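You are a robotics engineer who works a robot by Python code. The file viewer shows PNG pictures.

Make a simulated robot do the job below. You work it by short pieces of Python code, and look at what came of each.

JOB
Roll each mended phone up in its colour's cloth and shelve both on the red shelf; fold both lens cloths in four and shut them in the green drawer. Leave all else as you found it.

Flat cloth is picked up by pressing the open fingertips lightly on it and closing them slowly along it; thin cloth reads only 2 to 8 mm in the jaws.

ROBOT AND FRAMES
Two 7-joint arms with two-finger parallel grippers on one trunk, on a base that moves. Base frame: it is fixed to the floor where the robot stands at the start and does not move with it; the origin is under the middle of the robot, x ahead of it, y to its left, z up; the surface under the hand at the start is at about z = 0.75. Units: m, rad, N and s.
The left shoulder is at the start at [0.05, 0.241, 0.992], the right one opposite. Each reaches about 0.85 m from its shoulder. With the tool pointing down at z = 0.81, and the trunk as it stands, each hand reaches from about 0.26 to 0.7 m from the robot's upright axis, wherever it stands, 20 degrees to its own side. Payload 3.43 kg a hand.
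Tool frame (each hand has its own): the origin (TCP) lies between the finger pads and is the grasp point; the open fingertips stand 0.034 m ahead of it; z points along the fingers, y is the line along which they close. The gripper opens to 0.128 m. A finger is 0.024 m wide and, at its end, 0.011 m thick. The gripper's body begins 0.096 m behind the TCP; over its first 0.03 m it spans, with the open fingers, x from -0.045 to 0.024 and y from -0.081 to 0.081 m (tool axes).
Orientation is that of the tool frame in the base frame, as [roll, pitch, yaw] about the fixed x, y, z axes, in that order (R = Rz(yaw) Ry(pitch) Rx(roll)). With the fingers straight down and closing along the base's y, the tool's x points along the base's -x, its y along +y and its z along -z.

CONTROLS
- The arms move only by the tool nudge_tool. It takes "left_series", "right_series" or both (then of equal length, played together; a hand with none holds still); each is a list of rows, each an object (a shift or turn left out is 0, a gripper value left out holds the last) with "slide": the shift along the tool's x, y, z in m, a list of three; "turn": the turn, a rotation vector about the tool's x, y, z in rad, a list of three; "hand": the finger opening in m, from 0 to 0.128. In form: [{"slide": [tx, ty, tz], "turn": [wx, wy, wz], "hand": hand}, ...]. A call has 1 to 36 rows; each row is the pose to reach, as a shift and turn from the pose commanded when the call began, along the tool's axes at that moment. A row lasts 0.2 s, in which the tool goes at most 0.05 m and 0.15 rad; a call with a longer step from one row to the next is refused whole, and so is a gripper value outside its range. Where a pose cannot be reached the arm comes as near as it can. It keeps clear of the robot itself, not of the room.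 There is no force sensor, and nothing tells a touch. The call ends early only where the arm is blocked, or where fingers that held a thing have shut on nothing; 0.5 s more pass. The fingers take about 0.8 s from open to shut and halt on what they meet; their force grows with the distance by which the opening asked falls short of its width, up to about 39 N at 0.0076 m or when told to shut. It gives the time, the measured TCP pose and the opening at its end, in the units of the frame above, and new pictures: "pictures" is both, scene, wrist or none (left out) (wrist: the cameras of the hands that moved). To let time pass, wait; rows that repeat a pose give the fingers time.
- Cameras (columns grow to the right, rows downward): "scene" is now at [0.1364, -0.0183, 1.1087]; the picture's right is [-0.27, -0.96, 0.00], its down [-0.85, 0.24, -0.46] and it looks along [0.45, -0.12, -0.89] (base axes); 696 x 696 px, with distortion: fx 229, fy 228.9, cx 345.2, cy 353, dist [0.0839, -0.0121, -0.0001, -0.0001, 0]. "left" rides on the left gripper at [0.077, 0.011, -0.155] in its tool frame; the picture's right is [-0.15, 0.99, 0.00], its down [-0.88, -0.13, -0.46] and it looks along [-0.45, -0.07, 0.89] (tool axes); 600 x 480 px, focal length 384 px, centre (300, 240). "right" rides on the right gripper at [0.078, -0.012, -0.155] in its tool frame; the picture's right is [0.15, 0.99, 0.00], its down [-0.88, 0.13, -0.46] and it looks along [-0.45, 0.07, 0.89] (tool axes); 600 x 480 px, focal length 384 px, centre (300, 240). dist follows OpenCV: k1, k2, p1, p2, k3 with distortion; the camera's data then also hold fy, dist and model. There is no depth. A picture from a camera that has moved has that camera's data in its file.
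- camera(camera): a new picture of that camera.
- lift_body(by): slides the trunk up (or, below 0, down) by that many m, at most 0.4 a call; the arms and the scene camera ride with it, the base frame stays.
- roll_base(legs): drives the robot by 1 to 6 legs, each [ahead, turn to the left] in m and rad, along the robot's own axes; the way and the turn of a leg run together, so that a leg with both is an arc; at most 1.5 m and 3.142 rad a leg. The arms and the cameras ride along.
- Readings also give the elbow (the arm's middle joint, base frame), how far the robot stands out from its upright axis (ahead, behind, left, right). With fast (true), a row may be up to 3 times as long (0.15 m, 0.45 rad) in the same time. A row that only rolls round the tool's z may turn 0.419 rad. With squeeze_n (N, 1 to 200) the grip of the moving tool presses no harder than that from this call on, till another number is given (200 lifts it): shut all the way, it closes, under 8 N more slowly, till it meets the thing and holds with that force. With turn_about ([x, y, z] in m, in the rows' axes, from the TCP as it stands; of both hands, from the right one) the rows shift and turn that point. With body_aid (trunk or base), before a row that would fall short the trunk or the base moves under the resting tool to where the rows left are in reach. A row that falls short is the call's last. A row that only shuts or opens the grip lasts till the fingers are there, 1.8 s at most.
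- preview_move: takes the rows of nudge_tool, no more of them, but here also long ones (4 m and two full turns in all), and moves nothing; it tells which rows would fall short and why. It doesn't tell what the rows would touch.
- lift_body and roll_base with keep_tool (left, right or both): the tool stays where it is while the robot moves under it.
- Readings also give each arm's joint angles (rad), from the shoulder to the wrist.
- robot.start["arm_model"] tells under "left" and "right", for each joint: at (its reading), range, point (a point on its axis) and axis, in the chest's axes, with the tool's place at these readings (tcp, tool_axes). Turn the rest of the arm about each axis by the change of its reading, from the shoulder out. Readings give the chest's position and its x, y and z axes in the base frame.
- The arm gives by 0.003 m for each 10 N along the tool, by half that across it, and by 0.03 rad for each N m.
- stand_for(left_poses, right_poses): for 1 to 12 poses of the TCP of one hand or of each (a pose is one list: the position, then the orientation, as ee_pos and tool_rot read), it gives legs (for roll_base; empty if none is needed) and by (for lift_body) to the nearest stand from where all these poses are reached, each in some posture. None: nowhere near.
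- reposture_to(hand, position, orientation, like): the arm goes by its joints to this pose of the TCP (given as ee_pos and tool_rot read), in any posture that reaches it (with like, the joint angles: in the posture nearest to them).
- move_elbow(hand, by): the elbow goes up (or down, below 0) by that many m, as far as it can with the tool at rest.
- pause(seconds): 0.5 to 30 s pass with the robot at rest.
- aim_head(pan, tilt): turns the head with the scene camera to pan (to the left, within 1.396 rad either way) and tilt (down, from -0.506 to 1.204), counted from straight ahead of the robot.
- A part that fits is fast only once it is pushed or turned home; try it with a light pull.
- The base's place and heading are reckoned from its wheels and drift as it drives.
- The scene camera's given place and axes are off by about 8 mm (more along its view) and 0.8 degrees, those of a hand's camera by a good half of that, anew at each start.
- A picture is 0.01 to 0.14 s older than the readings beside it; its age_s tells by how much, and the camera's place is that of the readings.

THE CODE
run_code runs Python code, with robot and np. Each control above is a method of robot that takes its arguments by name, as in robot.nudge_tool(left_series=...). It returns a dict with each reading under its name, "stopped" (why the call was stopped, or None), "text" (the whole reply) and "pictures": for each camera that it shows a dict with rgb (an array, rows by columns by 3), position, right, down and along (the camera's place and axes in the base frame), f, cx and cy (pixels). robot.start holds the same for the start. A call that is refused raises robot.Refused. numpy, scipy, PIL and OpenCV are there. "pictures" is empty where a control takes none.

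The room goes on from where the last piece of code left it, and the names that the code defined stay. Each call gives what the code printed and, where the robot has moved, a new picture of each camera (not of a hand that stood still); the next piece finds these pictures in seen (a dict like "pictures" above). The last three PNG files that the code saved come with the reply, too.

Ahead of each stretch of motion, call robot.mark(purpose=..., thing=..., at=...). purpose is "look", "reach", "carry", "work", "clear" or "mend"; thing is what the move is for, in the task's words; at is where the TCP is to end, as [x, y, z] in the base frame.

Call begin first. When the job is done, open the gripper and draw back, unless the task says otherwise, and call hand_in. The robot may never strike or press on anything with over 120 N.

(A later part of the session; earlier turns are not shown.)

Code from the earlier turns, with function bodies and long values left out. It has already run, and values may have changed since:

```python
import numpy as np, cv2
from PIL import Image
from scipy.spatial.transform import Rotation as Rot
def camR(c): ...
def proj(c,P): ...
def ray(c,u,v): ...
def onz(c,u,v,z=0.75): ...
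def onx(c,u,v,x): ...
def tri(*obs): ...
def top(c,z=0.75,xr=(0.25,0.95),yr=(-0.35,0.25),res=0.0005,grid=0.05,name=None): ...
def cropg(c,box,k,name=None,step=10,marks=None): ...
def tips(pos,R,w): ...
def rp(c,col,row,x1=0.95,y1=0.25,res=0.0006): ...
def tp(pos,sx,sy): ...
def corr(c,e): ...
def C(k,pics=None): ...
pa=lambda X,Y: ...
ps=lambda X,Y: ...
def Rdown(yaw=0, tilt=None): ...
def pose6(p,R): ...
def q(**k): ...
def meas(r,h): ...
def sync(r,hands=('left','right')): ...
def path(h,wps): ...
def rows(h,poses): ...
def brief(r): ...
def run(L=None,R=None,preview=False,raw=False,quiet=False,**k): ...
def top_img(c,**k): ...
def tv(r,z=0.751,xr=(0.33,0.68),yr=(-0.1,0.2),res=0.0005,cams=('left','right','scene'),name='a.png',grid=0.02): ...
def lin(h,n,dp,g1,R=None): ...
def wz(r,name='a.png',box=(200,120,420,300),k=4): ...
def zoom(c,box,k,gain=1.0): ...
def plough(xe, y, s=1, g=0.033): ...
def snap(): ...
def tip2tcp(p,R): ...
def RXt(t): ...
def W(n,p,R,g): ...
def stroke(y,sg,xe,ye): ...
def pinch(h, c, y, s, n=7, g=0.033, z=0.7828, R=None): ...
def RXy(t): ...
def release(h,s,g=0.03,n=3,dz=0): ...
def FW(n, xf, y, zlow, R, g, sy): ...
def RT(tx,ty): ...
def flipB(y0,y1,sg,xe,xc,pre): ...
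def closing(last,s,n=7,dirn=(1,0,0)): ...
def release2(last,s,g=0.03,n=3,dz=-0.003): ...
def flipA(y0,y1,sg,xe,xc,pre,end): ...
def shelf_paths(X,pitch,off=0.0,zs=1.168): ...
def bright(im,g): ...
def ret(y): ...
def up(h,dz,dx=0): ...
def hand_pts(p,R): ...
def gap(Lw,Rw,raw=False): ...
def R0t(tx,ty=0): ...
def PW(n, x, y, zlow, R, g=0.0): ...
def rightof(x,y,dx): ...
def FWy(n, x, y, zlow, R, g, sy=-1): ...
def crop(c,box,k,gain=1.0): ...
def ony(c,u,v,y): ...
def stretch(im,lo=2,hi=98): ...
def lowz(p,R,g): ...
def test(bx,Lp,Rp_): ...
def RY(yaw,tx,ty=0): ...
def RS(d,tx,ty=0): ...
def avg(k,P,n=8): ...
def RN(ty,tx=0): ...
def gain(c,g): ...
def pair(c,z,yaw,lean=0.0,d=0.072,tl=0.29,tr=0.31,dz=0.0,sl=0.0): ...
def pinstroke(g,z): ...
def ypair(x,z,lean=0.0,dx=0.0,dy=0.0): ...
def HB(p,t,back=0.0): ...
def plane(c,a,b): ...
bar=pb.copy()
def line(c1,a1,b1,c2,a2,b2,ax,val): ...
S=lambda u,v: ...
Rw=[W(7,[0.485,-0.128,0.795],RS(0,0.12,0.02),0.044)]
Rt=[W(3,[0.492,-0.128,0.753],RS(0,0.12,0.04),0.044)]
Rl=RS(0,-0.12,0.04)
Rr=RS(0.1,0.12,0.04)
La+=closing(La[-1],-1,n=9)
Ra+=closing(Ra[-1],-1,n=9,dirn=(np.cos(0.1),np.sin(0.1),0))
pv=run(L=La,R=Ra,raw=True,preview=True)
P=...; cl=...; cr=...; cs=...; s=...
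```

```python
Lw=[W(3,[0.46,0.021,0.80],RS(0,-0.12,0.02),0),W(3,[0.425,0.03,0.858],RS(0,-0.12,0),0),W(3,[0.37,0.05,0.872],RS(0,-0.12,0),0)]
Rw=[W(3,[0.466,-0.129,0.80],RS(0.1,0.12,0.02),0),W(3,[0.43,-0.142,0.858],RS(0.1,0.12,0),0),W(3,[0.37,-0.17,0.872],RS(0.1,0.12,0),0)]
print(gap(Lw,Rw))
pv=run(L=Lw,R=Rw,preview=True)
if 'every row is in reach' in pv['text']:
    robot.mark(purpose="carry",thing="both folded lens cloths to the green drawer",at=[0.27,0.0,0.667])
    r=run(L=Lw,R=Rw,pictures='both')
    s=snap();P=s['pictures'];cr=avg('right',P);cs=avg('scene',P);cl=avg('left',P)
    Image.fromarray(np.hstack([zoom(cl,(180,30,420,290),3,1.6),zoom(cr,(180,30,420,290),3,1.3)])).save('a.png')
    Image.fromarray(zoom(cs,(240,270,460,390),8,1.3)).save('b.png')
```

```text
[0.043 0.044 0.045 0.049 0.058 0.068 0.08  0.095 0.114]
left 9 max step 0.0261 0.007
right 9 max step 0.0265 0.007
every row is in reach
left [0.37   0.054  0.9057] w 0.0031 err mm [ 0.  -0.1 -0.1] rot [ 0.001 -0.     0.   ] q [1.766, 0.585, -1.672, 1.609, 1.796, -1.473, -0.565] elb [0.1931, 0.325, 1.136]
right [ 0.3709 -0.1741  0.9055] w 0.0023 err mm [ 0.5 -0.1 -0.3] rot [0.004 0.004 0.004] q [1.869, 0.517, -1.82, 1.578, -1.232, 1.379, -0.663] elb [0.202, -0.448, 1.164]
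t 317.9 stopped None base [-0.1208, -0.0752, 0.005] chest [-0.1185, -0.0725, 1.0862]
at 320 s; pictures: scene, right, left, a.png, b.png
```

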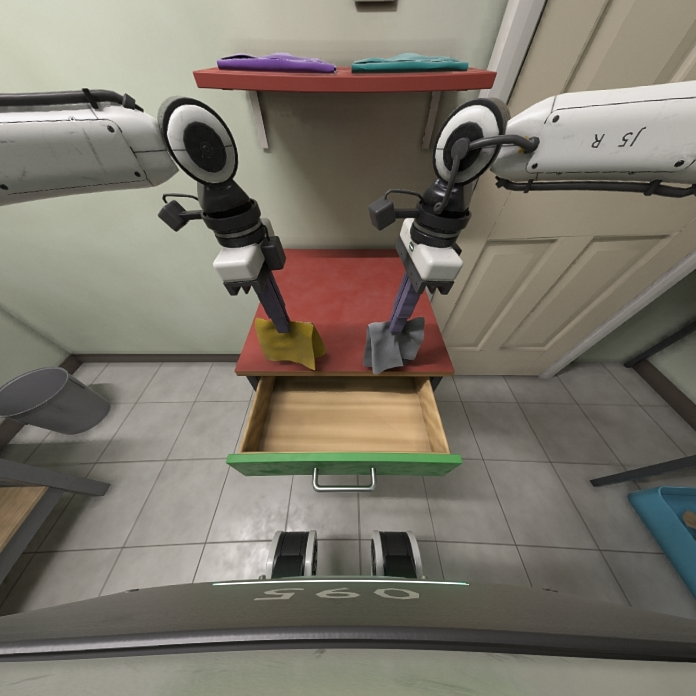

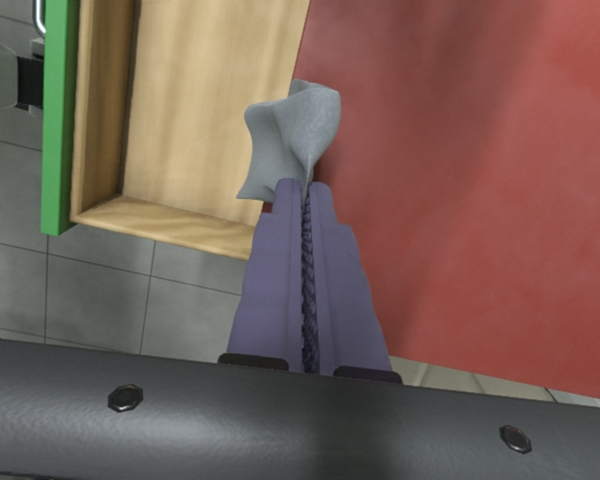

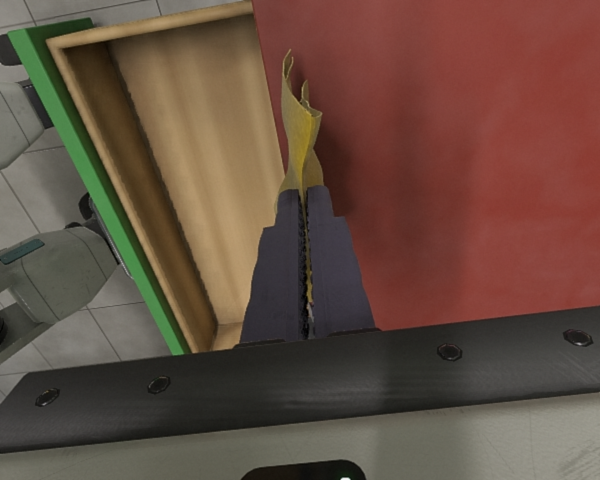

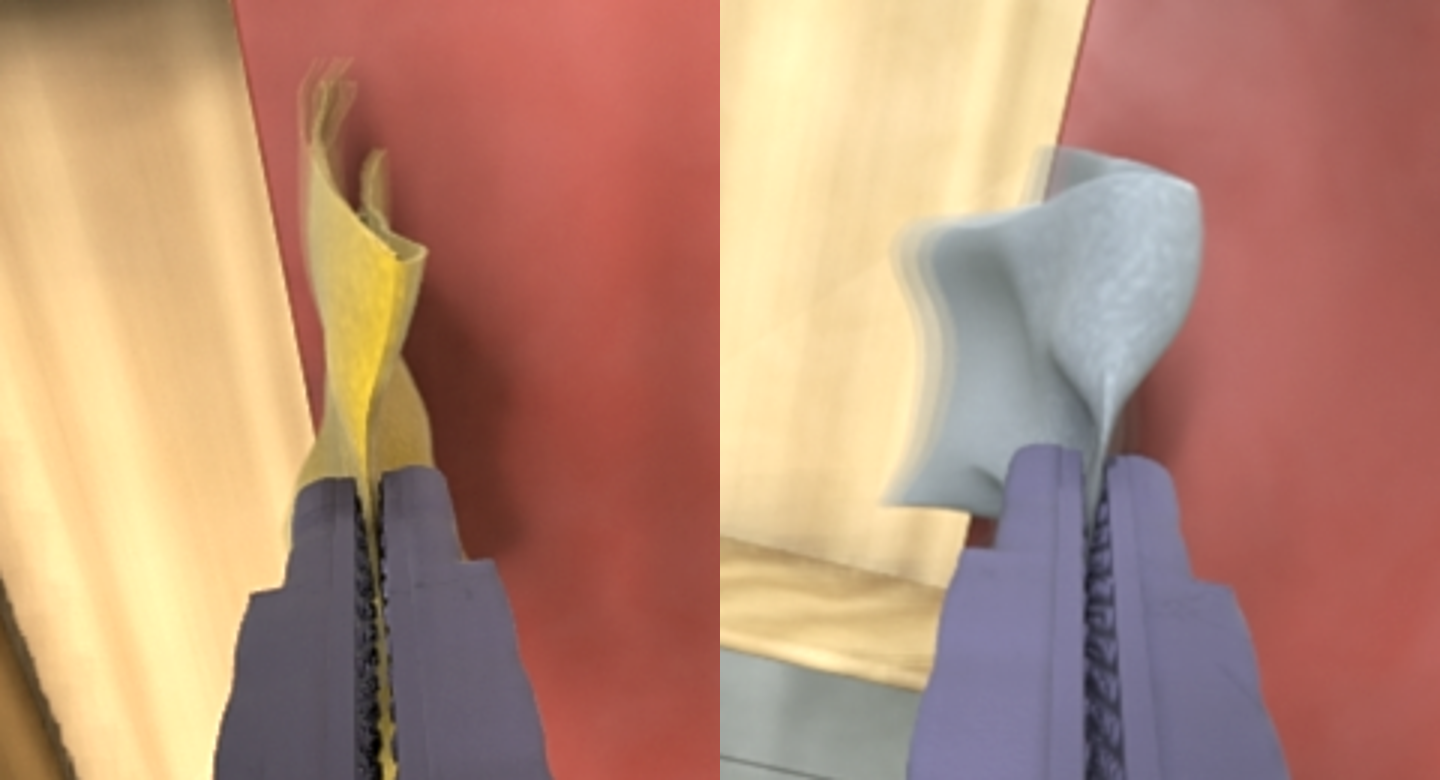

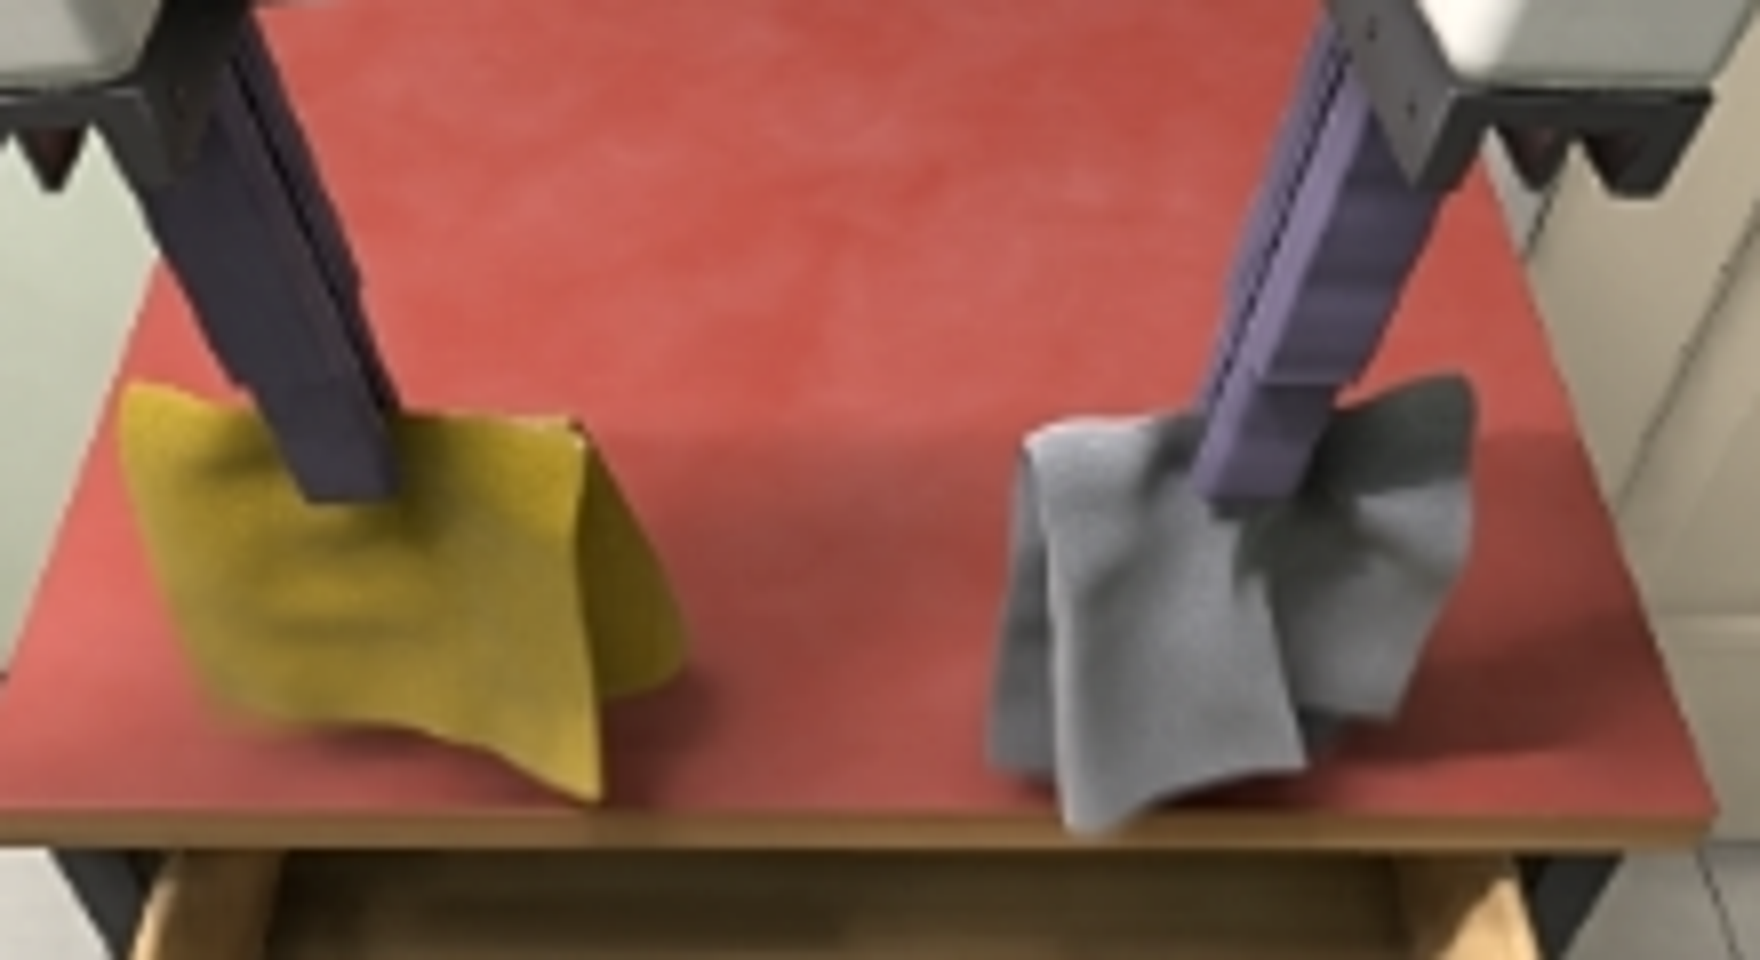

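```python
s=snap();P=s['pictures'];cr=avg('right',P);cs=avg('scene',P);cl=avg('left',P)
Image.fromarray(np.hstack([zoom(cl,(170,280,260,360),10,2.2),zoom(cr,(60,160,150,240),10,1.4)])).save('a.png')
print('floor corner',tri((cl,218,324),(cr,123,196)))
print('right wall foot',line(cl,(218,324),(240,322),cr,(123,196),(250,225),0,0.22), line(cs,S(1205,190),S(1298,580),cr,(123,196),(250,225),0,0.25))
print('left wall foot',line(cs,S(355,160),S(260,575),cl,(108,42),(255,13),0,0.25))
print('front foot',line(cl,(108,42),(218,324),cr,(139,0),(123,196),1,-0.15))
for z in(0.615,0.625): print(z,onz(cl,108,42,z).round(3),onz(cl,218,324,z).round(3),onz(cr,123,196,z).round(3))
```

```text
floor corner (array([ 0.1922, -0.2766,  0.6209]), [0.0012, 0.0012])
right wall foot [ 0.22   -0.2755  0.6234] [ 0.25   -0.1657  0.9378]
left wall foot [0.25   0.1306 0.6302]
front foot [ 0.1947 -0.15    0.6313]
0.615 [0.186 0.129 0.615] [ 0.188 -0.283  0.615] [ 0.191 -0.279  0.615]
0.625 [0.19  0.129 0.625] [ 0.193 -0.273  0.625] [ 0.195 -0.275  0.625]
at 320 s; pictures: a.png
```

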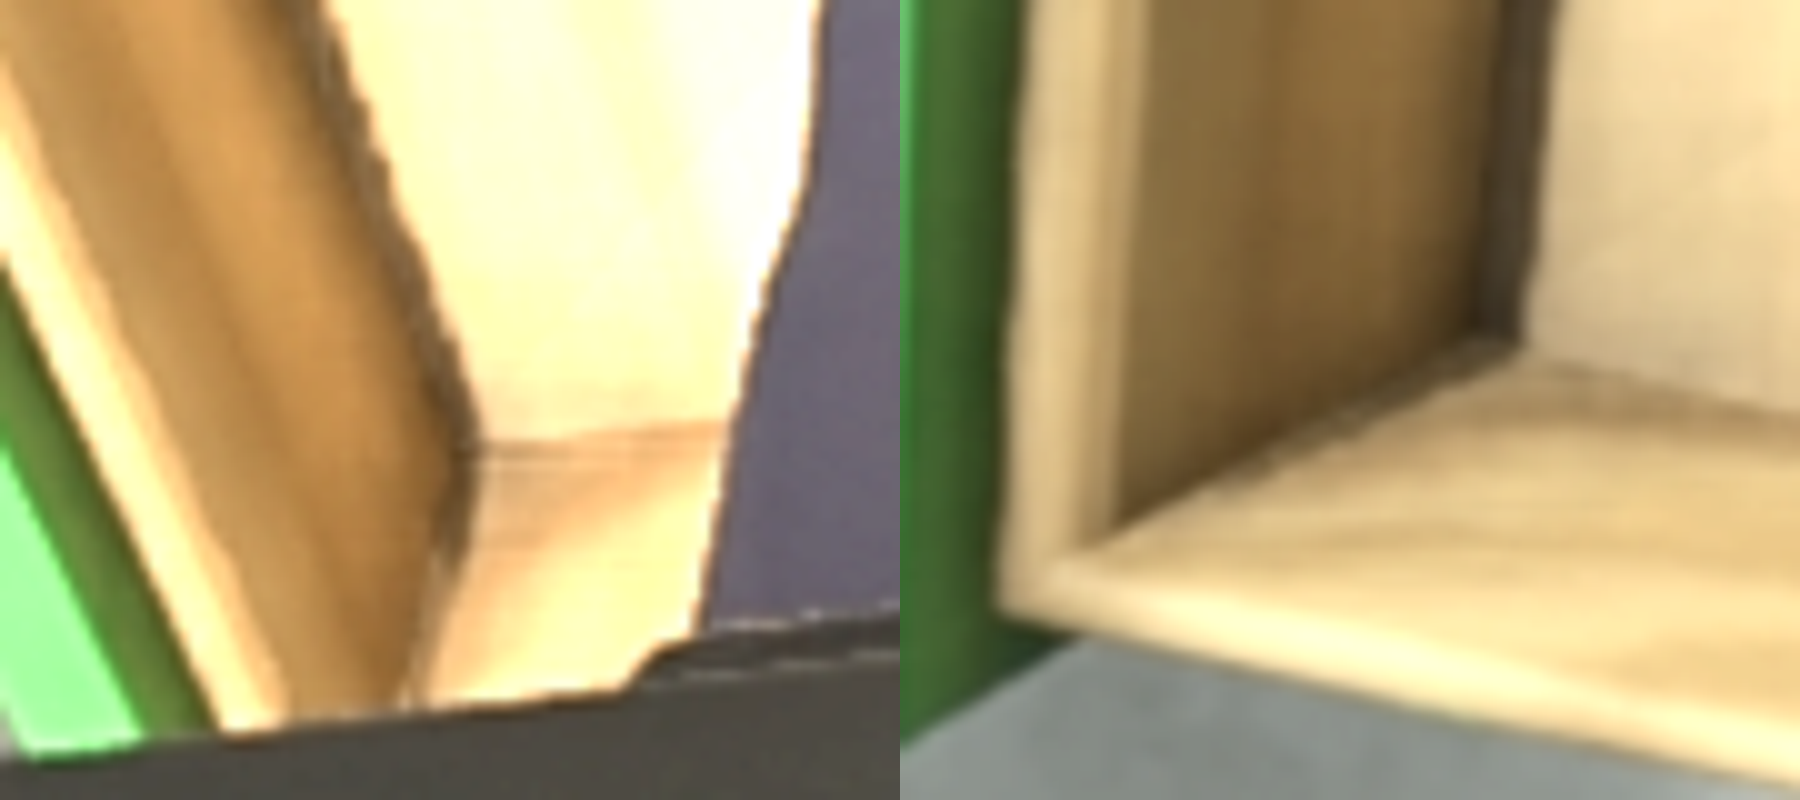

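```python
def RDW(d,tx,lean): return Rot.from_rotvec([lean,0,0]).as_matrix()@RS(d,tx)   # lean>0: wrist to -y
H=np.pi/2
Lw=[W(5,[0.30,0.08,0.868],RDW(0.65,-0.12,0),0),W(5,[0.262,0.098,0.85],RDW(1.3,-0.12,0.03),0),W(3,[0.268,0.102,0.79],RDW(H,-0.12,0.08),0),
    W(3,[0.274,0.10,0.736],RDW(H,-0.12,0.18),0),W(2,[0.276,0.08,0.713],RDW(H,-0.12,0.24),0),W(2,[0.277,0.052,0.693],RDW(H,-0.12,0.28),0),
    W(2,[0.278,0.02,0.668],RDW(H,-0.12,0.32),0),W(2,[0.278,-0.01,0.646],RDW(H,-0.12,0.35),0),W(2,[0.278,-0.028,0.6355],RDW(H,-0.12,0.36),0)]
Rw=[W(5,[0.31,-0.21,0.872],RDW(0.7,0.12,0),0),W(5,[0.27,-0.24,0.868],RDW(1.3,0.12,0),0),W(3,[0.262,-0.25,0.865],RDW(H+0.1,0.12,0),0),(13,None,None,None)]
Lr=[W(2,[0.278,-0.032,0.6405],RDW(H,-0.12,0.35),0.027),W(2,[0.278,-0.045,0.647],RDW(H,-0.12,0.3),0.027),W(4,[0.275,-0.05,0.71],RDW(H,-0.1,0.1),0.03)]
print(gap(Lw+Lr,Rw+[(8,None,None,None)]))
print('low',[round(lowz(w[1],w[2],w[3]),4) for w in [Lw[-1]]+Lr])
def drawer_clear(ps):
    out=[]
    for p,R,g in ps:
        Q=[[x,y,z] for x in(-0.045,0.024) for y in(-0.081,0,0.081) for z in(-0.096,-0.126)]
        Q+=[[x,sy*(g/2+0.011+0.019*(0.034-z)/0.13),z] for x in(-0.012,0.012) for sy in(-1,1) for z in np.linspace(0.034,-0.096,14)]
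        Q+=[[0.078+a,b,-0.165+c] for a in(-0.025,0.025) for b in(-0.03,0.03) for c in(-0.025,0.025)]
        Q=p+np.array(Q)@R.T
        boxes=[((0.351,-0.33,0.728),(0.93,0.19,0.75)),((0.158,-0.297,0.605),(0.188,0.156,0.722)),((0.18,0.131,0.61),(0.5,0.143,0.71)),((0.18,-0.288,0.61),(0.5,-0.276,0.71))]
        out.append(min(np.linalg.norm(np.maximum(0,np.maximum(np.array(a)-Q,Q-np.array(b))),axis=1).min() for a,b in boxes))
    return np.round(out,3)
print(drawer_clear(path('left',Lw+Lr)))
pv=run(L=Lw+Lr,R=Rw,preview=True)
```

```text
[0.128 0.138 0.143 0.143 0.146 0.152 0.161 0.172 0.169 0.169 0.17  0.174 0.171 0.167 0.166 0.166 0.151 0.13  0.111 0.092 0.076 0.066 0.061 0.061 0.051 0.045
 0.043 0.041 0.04  0.04  0.041 0.031 0.028 0.043]
low [np.float64(0.631), np.float64(0.6314), np.float64(0.639), np.float64(0.7064)]
[0.12  0.12  0.121 0.123 0.124 0.126 0.128 0.129 0.129 0.126 0.115 0.097 0.081 0.063 0.046 0.033 0.031 0.04  0.053 0.065 0.057 0.048 0.044 0.044 0.044 0.044
 0.044 0.044 0.044 0.044 0.046 0.055 0.066 0.065]
left 34 max step 0.0234 0.13
right 34 max step 0.0158 0.124
every row is in reach
at 320 s; pictures: scene
```

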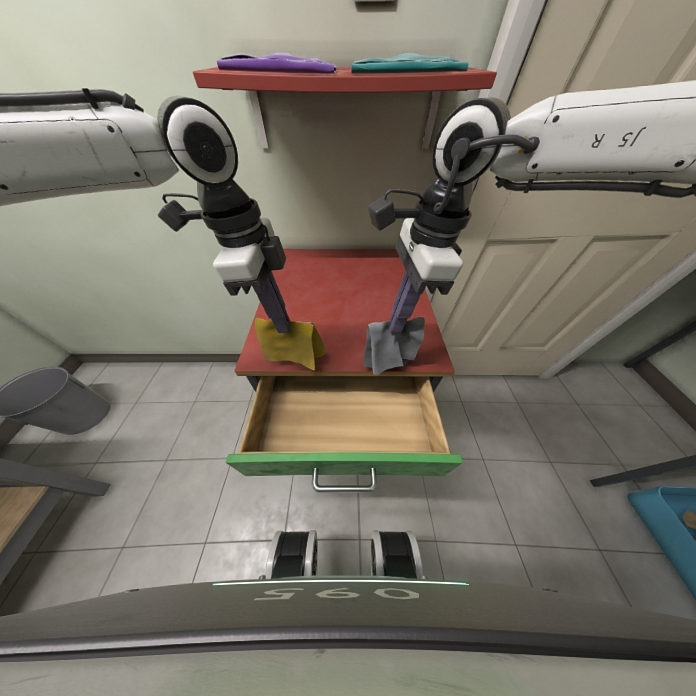

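```python
Rw=[W(5,[0.31,-0.215,0.872],RDW(0.7,0.12,0),0),W(5,[0.27,-0.26,0.868],RDW(1.3,0.12,0),0),W(3,[0.262,-0.275,0.865],RDW(H+0.1,0.12,0),0),(13,None,None,None)]
print(gap(Lw+Lr,Rw+[(8,None,None,None)]).min())
robot.mark(purpose="carry",thing="yellow lens cloth: lay it in the green drawer",at=[float(v) for v in Lw[-1][1]])
r=run(L=Lw,R=Rw,pictures='both')
s=snap();P=s['pictures'];cs=avg('scene',P);cl=avg('left',P)
tv(s,z=0.626,xr=(0.17,0.38),yr=(-0.08,0.15),res=0.0004,name='a.png',cams=('left','scene'))
```

```text
0.05
left [ 0.2747 -0.0393  0.6675] w 0.0031 err mm [0.8 0.6 0.4] rot [-0.005 -0.003  0.001] q [1.401, -0.023, -2.039, 1.504, 1.3, -1.463, 1.613] elb [0.233, 0.146, 1.025]
right [ 0.2671 -0.275   0.8984] w 0.0023 err mm [ 1.1 -0.4 -0.4] rot [-0.    -0.001 -0.   ] q [1.85, 0.853, -1.754, 1.983, -1.292, 1.588, -2.128] elb [0.145, -0.533, 1.143]
t 325.8 stopped None base [-0.1208, -0.0752, 0.005] chest [-0.1187, -0.0726, 1.0863]
at 326 s; pictures: scene, right, left, a.png
```

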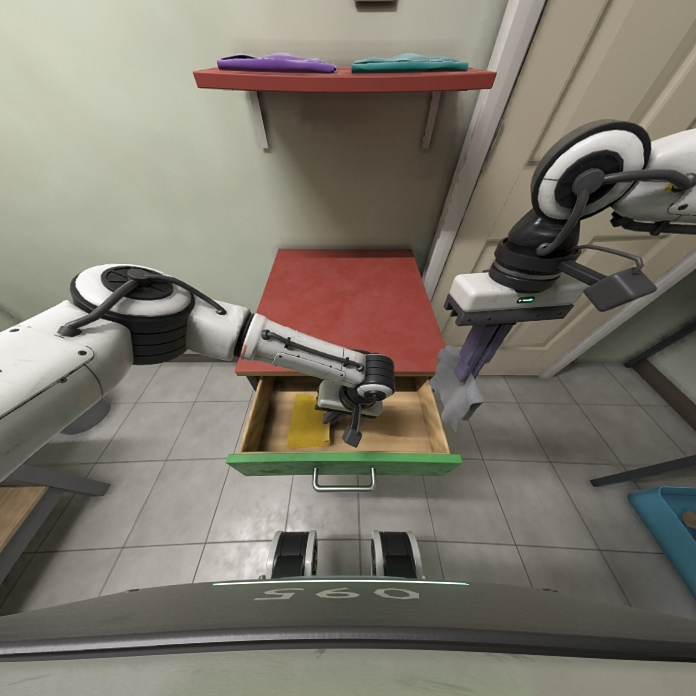

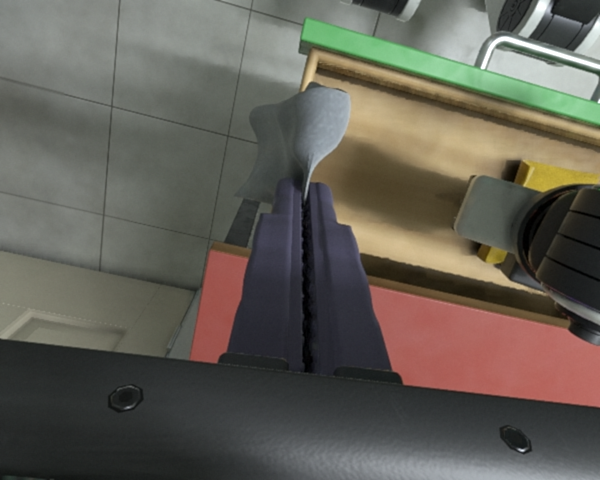

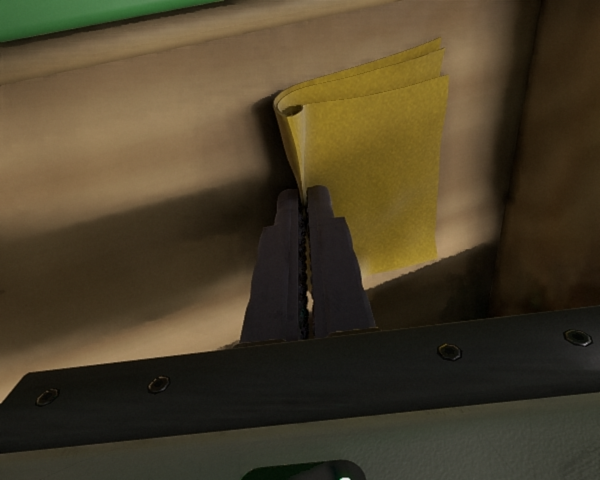

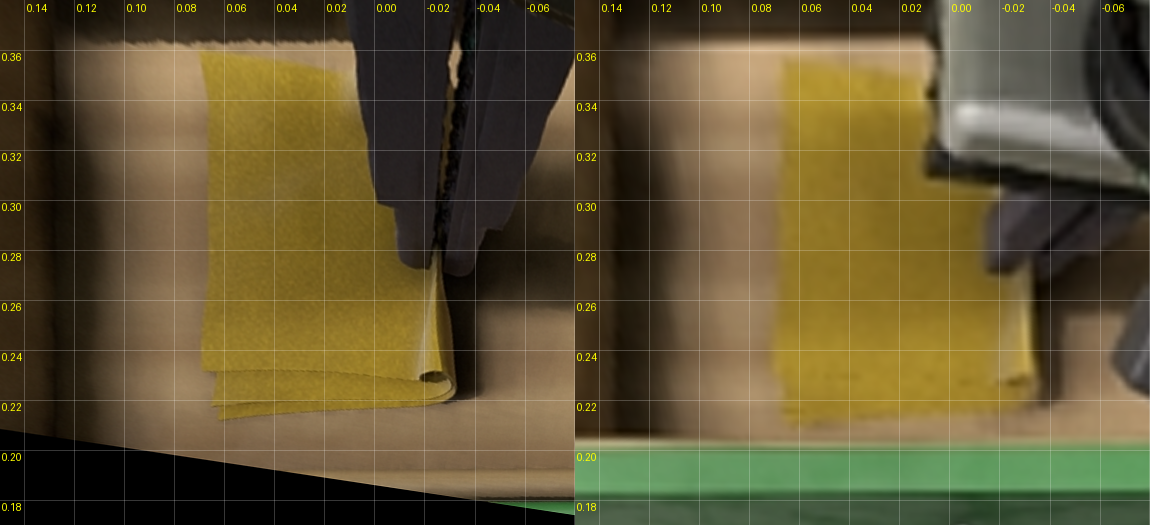

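```python
Lr2=Lr[:2]+[W(4,[0.272,-0.035,0.72],RDW(H,-0.1,0.08),0.03),W(6,[0.27,0.14,0.83],RDW(H,-0.08,-0.1),0.03)]
Rw0=[(10,None,None,None),W(4,[0.256,-0.232,0.82],RDW(H,0.12,-0.04),0)]
print(gap(Lr2,Rw0).min(),drawer_clear(path('left',Lr2)).min())
pv=run(L=Lr2,R=Rw0,preview=True)
if 'every row is in reach' in pv['text']:
    robot.mark(purpose="clear",thing="yellow lens cloth: let go and draw back",at=[float(v) for v in Lr2[-1][1]])
    r=run(L=Lr2,R=Rw0,pictures='none',quiet=True)
    Rw=[W(4,[0.26,-0.228,0.742],RDW(H,0.12,-0.16),0),W(2,[0.263,-0.212,0.717],RDW(H,0.12,-0.23),0),W(2,[0.265,-0.187,0.696],RDW(H,0.12,-0.28),0),
        W(2,[0.266,-0.157,0.67],RDW(H,0.12,-0.32),0),W(2,[0.266,-0.128,0.647],RDW(H,0.12,-0.35),0),W(2,[0.266,-0.11,0.6355],RDW(H,0.12,-0.36),0)]
    Rr2=[W(2,[0.266,-0.106,0.6405],RDW(H,0.12,-0.35),0.027),W(2,[0.266,-0.093,0.648],RDW(H,0.12,-0.3),0.027),W(4,[0.262,-0.095,0.72],RDW(H,0.08,-0.08),0.03)]
    print(gap([(22,None,None,None)],Rw+Rr2).min(),drawer_clear(path('right',Rw+Rr2)))
    pv=run(R=Rw+Rr2,preview=True)
    if 'every row is in reach' in pv['text'] and drawer_clear(path('right',Rw+Rr2)).min()>0.012:
        robot.mark(purpose="carry",thing="grey lens cloth: lay it in the green drawer",at=[float(v) for v in Rw[-1][1]])
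        r=run(R=Rw,pictures='both')
    s=snap();P=s['pictures']
    tv(s,z=0.626,xr=(0.17,0.38),yr=(-0.29,0.15),res=0.0007,name='a.png',cams=('left','right','scene'))
```

```text
0.051 0.044
left 14 max step 0.0478 0.055
right 14 max step 0.0213 0.027
every row is in reach
0.048 [0.092 0.074 0.059 0.049 0.047 0.054 0.062 0.05  0.037 0.027 0.025 0.025 0.022 0.021 0.021 0.022 0.025 0.025 0.027 0.041 0.064 0.062]
right 22 max step 0.0267 0.056
every row is in reach
left [0.2679 0.1432 0.8639] w 0.0302 err mm [ 0.6 -0.2  0.2] rot [ 0.003 -0.     0.001] q [1.737, 1.04, -1.719, 2.175, 1.604, -1.396, 1.129] elb [0.1, 0.427, 1.112]
right [ 0.2705 -0.0985  0.6664] w 0.0023 err mm [ 0.4 -0.4 -0.7] rot [ 0.001  0.001 -0.001] q [1.379, -0.051, -2.005, 1.285, -1.587, 1.487, -1.733] elb [0.234, -0.278, 1.019]
t 332.6 stopped None base [-0.1208, -0.0752, 0.005] chest [-0.1187, -0.0727, 1.0865]
at 333 s; pictures: scene, right, left, a.png
```

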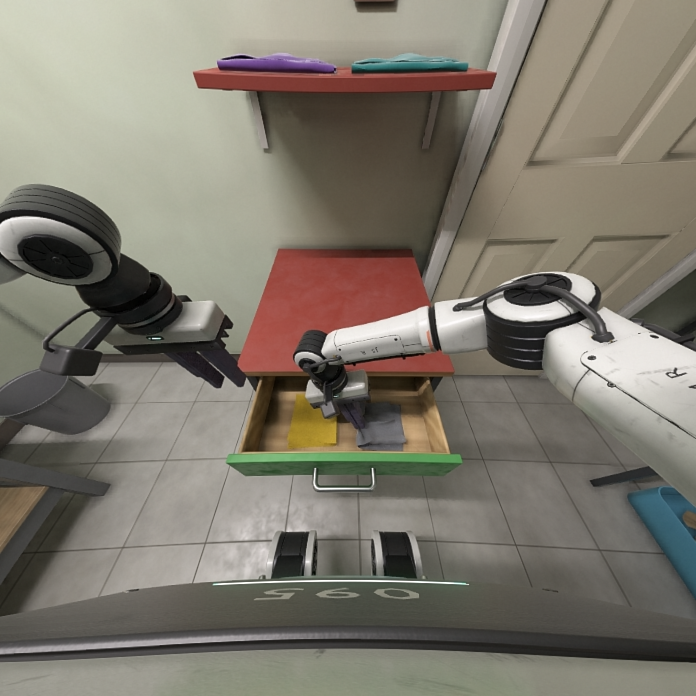

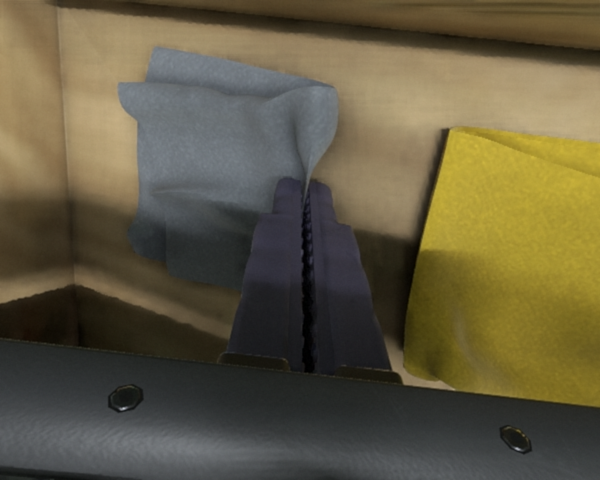

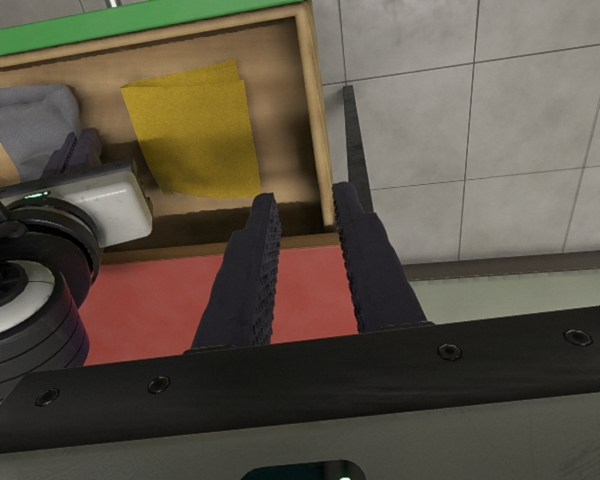

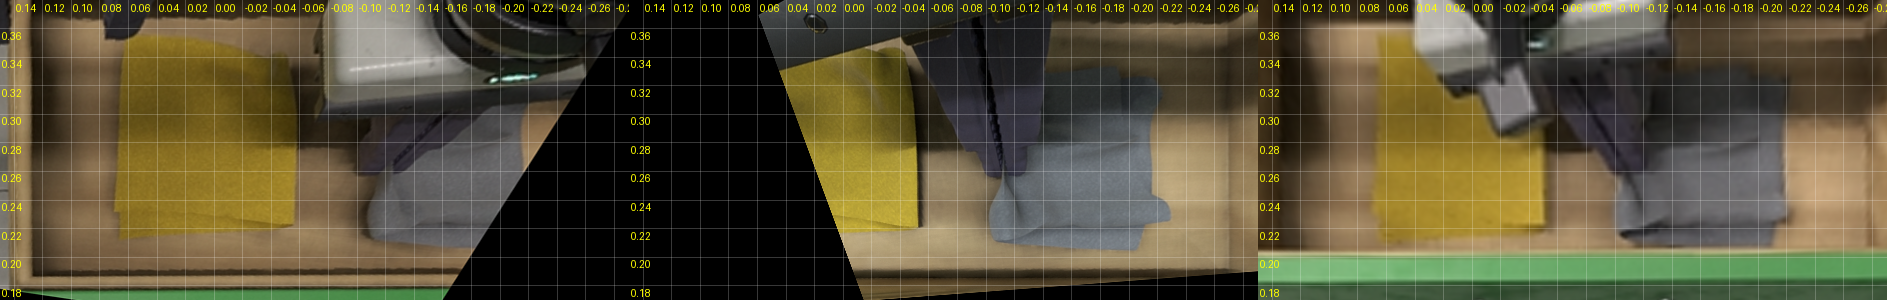

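```python
Rr3=Rr2[:2]+[W(5,[0.258,-0.105,0.745],RDW(H-0.1,0.05,-0.03),0.03)]
print(drawer_clear(path('right',Rr3)).min())
robot.mark(purpose="clear",thing="grey lens cloth: let go and draw back",at=[float(v) for v in Rr3[-1][1]])
r=run(R=Rr3,pictures='both')
s=snap();P=s['pictures'];cs=avg('scene',P);cl=avg('left',P);cr=avg('right',P)
Image.fromarray(np.vstack([top_img(gain(c,g),z=0.627,xr=(0.18,0.38),yr=(-0.28,0.13),res=0.00035,grid=0.02) for c,g in((cr,1.5),(cl,2.0))])).save('a.png')
Image.fromarray(zoom(cs,(270,375,430,460),10,1.4)).save('b.png')
```

```text
0.021
left [0.2679 0.1434 0.8638] w 0.0302 err mm [0.6 0.  0.1] rot [ 0.003 -0.     0.001] q [1.735, 1.04, -1.719, 2.175, 1.606, -1.396, 1.127] elb [0.1, 0.427, 1.112]
right [ 0.2599 -0.1046  0.7784] w 0.0304 err mm [ 0.2 -0.4 -0.5] rot [-0.    -0.005  0.004] q [1.581, 0.312, -1.813, 1.817, -1.576, 1.365, -1.539] elb [0.234, -0.388, 1.085]
t 334.9 stopped None base [-0.1208, -0.0752, 0.005] chest [-0.1187, -0.0726, 1.0865]
at 335 s; pictures: scene, right, a.png, b.png
```

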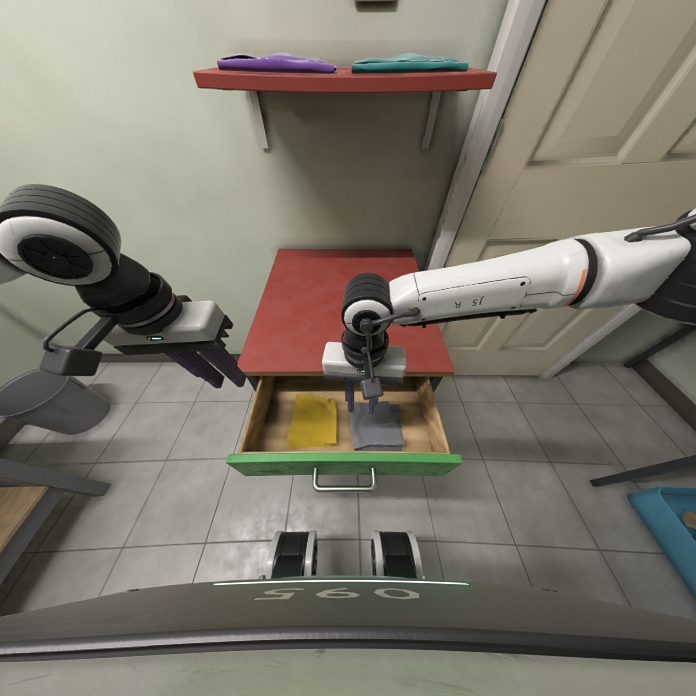

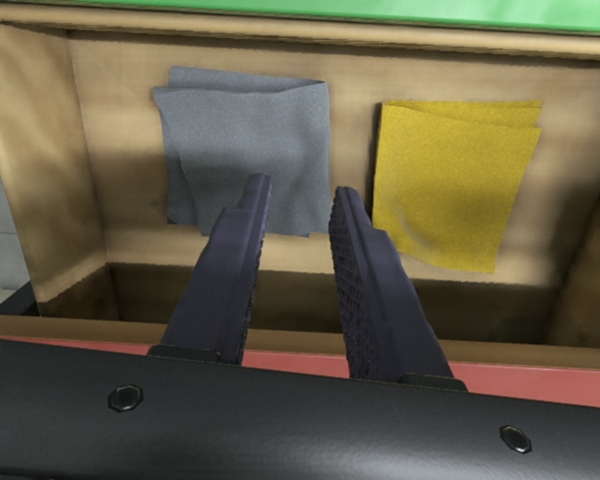

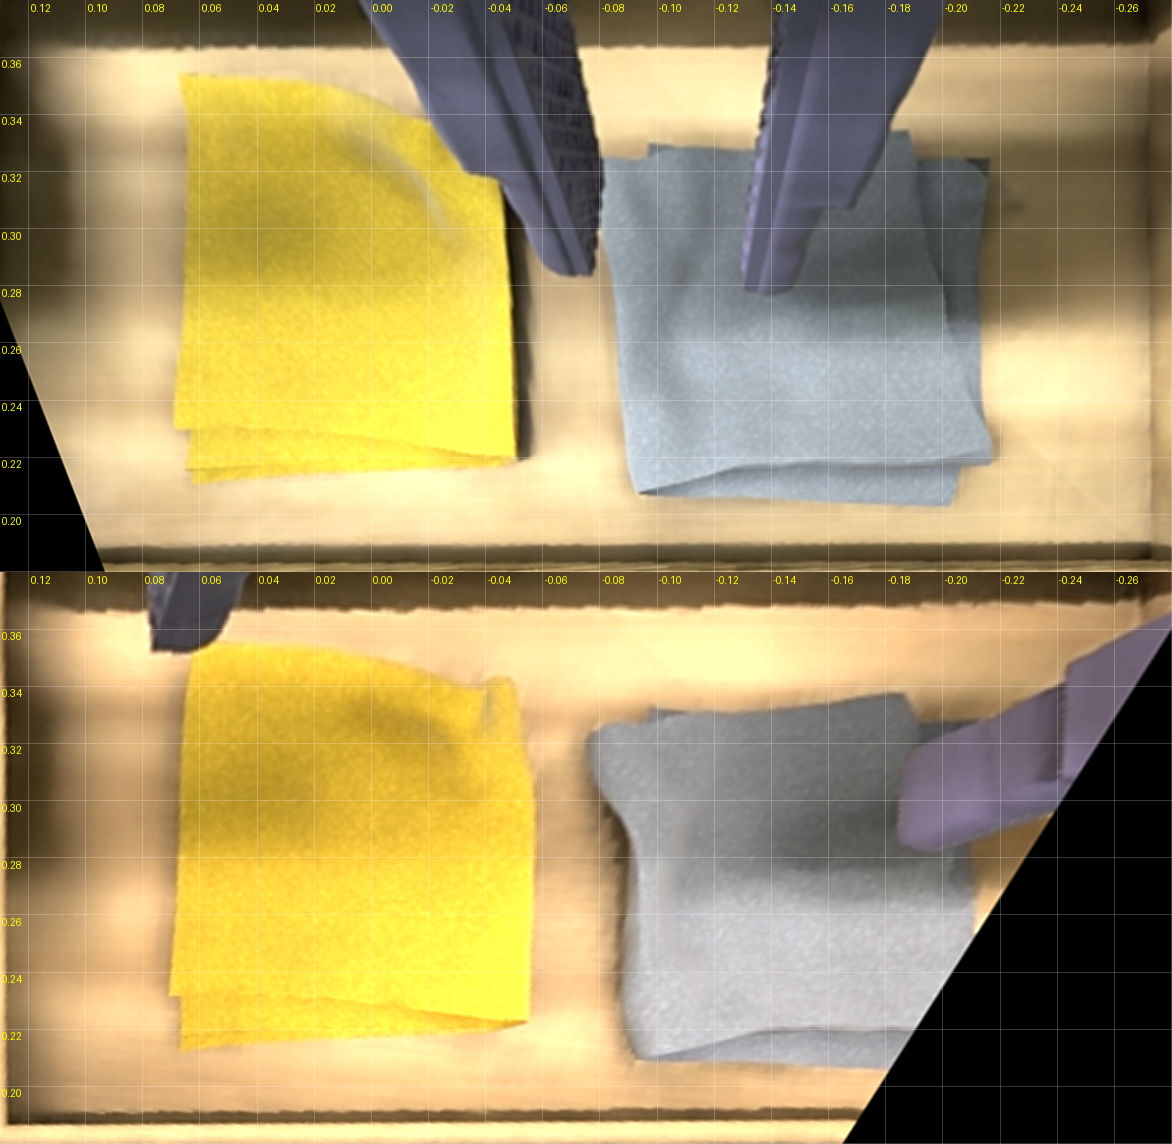

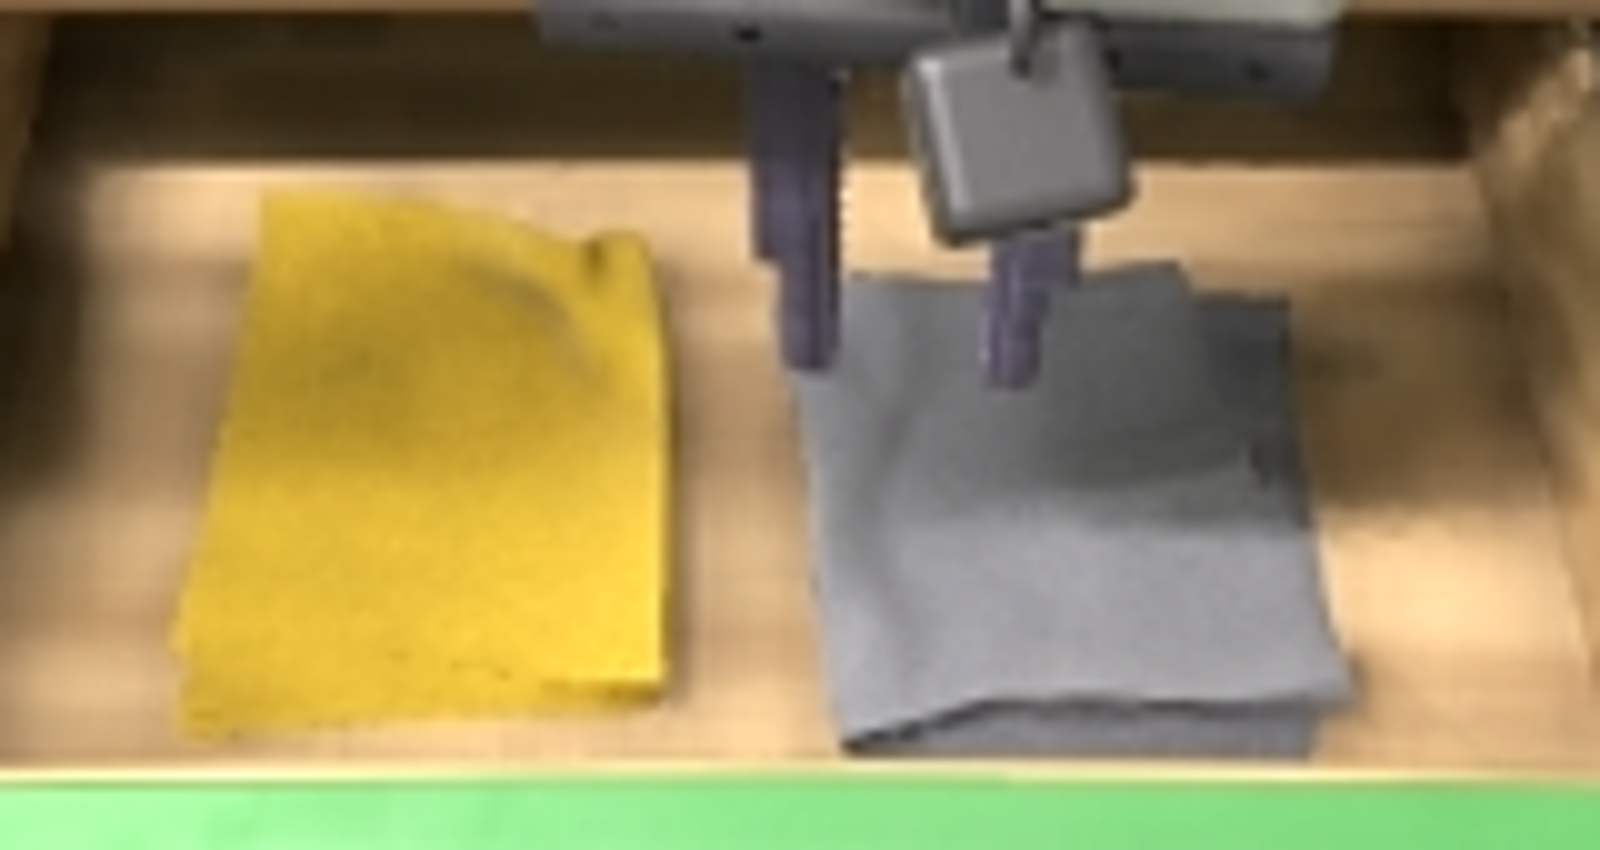

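```python
print('bar now',onz(cs,344,488.7,0.6676).round(4))
b2=np.array([0.1235,-0.07,0.6676])
Rw=[W(4,[0.235,-0.10,0.775],RS(1.0,0.03,0),0.028),W(4,[0.17,-0.085,0.775],RS(0.45,0.0,-0.02),0.026),W(3,[0.125,-0.072,0.745],RS(0.03,0,-0.05),0.026),W(2,*HB(b2,0.05,0.05),0.026)]
Rt=[W(3,*HB(b2,0.05),0.026),W(11,*HB(bar+[0.003,0,0],0.28),0.01)]
print(drawer_clear(path('right',Rw)), gap([(27,None,None,None)],Rw+Rt).min())
pv=run(R=Rw+Rt,preview=True)
if 'every row is in reach' in pv['text']:
    robot.mark(purpose="reach",thing="green drawer: handle",at=[float(v) for v in Rt[0][1]])
    r=run(R=Rw,pictures='both')
    c=C('right',r['pictures']); print('expected bar pixel',proj(c,b2+[0,0.03,0]),proj(c,b2+[0,-0.03,0]))
```

```text
bar now [ 0.1229 -0.0718  0.6676]
[0.061 0.062 0.061 0.058 0.054 0.053 0.053 0.053 0.049 0.038 0.026 0.012 0.01 ] 0.077
right 27 max step 0.03 0.14
every row is in reach
left [0.2679 0.1433 0.8639] w 0.0302 err mm [ 0.6 -0.1  0.2] rot [ 0.003 -0.     0.001] q [1.735, 1.04, -1.719, 2.175, 1.604, -1.396, 1.129] elb [0.1, 0.427, 1.112]
right [ 0.1205 -0.0706  0.7341] w 0.0273 err mm [ 0.3 -0.6  0.6] rot [-0.003 -0.001  0.003] q [1.492, 0.105, -1.946, 2.162, -1.901, 1.33, 0.553] elb [0.242, -0.326, 1.055]
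t 338.6 stopped None base [-0.1208, -0.0752, 0.005] chest [-0.1187, -0.0726, 1.0865]
expected bar pixel [308.8982 124.9619] [292.1456 226.2105]
at 339 s; pictures: scene, right
```

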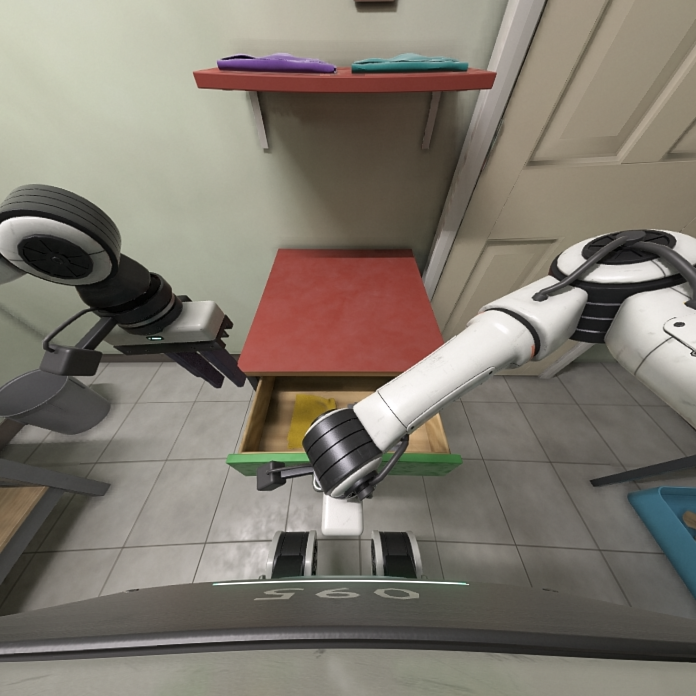

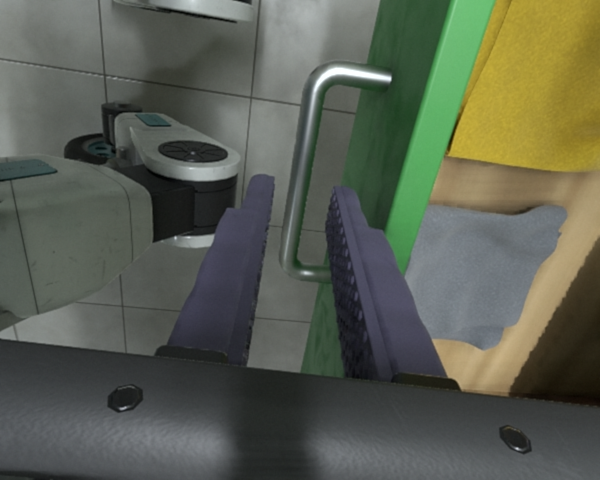

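```python
robot.mark(purpose="reach",thing="green drawer: grip the handle",at=[float(v) for v in tip2tcp(*HB(b2,0.05))])
r=run(R=[W(4,*HB(b2,0.05),0.024),W(2,*HB(b2,0.05),0.0)],pictures='none',squeeze_n=25)
if 0.005<r['right_grip_width']<0.016:
    Rw=[W(2,*HB(b2+[0.012,0,0],0.06),0),W(9,*HB(bar+[-0.018,0,0],0.27),0),W(4,*HB(bar+[0.005,0,0],0.28),0)]
    robot.mark(purpose="work",thing="green drawer: push it shut",at=[float(v) for v in Rw[-1][1]])
    r=run(R=Rw,pictures='both')
    c=C('right',r['pictures']); print('shut-place bar pixel',proj(c,bar+[0,0.03,0]),'post foot',proj(c,np.array([0.3556,-0.0097,0.6676])))
```

```text
left [0.2679 0.1433 0.8639] w 0.0302 err mm [ 0.6 -0.1  0.2] rot [ 0.003 -0.     0.001] q [1.737, 1.04, -1.719, 2.175, 1.606, -1.396, 1.127] elb [0.1, 0.427, 1.112]
right [ 0.1235 -0.0707  0.6838] w 0.0117 err mm [ 0.8 -0.7  0.2] rot [-0.003 -0.003  0.012] q [1.417, 0.084, -2.059, 2.075, -2.012, 1.25, 0.538] elb [0.238, -0.32, 1.029]
t 340.7 stopped None base [-0.1208, -0.0752, 0.005] chest [-0.1187, -0.0726, 1.0863]
left [0.2676 0.1433 0.864 ] w 0.0302 err mm [ 0.3 -0.1  0.3] rot [ 0.003 -0.002  0.001] q [1.737, 1.04, -1.719, 2.175, 1.606, -1.396, 1.129] elb [0.1, 0.427, 1.112]
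right [ 0.3144 -0.0694  0.683 ] w 0.0117 err mm [-4.8  0.6  0. ] rot [-0.002  0.014  0.012] q [1.494, 0.131, -2.059, 1.67, -2.007, 1.11, 0.154] elb [0.241, -0.334, 1.053]
t 344.0 stopped None base [-0.1208, -0.0752, 0.005] chest [-0.1191, -0.0726, 1.0864]
shut-place bar pixel [313.0614 153.0554] post foot [411.6232  88.4929]
at 344 s; pictures: scene, right
```

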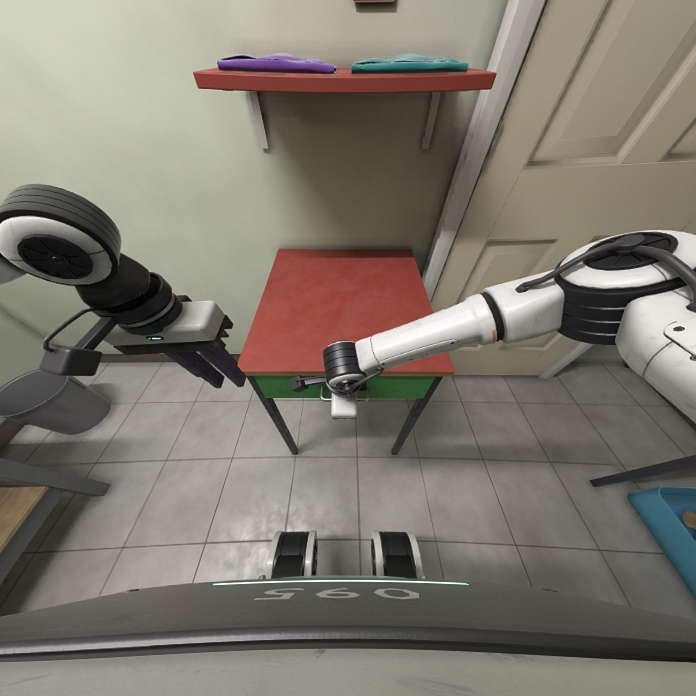

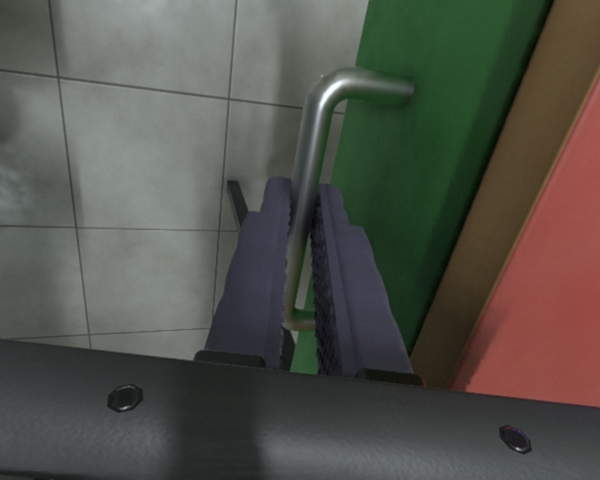

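```python
Rw=[W(2,*HB(bar,0.28),0.026),W(3,*HB(bar,0.28,0.08),0.028),W(7,[0.22,-0.27,0.83],RS(0,0.05,-0.05),0.07)]
Lw=[(5,None,None,None),W(7,[0.225,0.16,0.84],RDW(H,-0.03,-0.08),0.07)]
print(gap(Lw,Rw).min())
pv=run(L=Lw,R=Rw,preview=True)
if 'every row is in reach' in pv['text']:
    robot.mark(purpose="clear",thing="green drawer: let go and draw both hands back",at=[float(v) for v in Rw[-1][1]])
    r=run(L=Lw,R=Rw,pictures='both',squeeze_n=200)
    s=snap();P=s['pictures'];cs=avg('scene',P)
    print('bar',onz(cs,344,399.5,0.6676).round(4))
    Image.fromarray(zoom(cs,(180,0,510,160),5,1.1)).save('a.png')
    Image.fromarray(zoom(cs,(220,235,470,465),5,1.1)).save('b.png')
```

```text
0.043
left 12 max step 0.0107 0.008
right 12 max step 0.0496 0.034
every row is in reach
left [0.2248 0.1628 0.8738] w 0.0702 err mm [ 0.8  0.1 -0.1] rot [-0.002 -0.001  0.004] q [1.772, 1.148, -1.705, 2.29, 1.67, -1.466, 1.134] elb [0.071, 0.444, 1.112]
right [ 0.2182 -0.2715  0.8645] w 0.0697 err mm [-0.1  0.2  0.6] rot [ 0.002 -0.003  0.005] q [1.902, 1.014, -1.88, 2.34, -1.501, 1.368, -0.269] elb [0.107, -0.565, 1.1391]
t 346.9 stopped None base [-0.1208, -0.0752, 0.005] chest [-0.1185, -0.0723, 1.0861]
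bar [ 0.3166 -0.0694  0.6676]
at 347 s; pictures: scene, right, left, a.png, b.png
```

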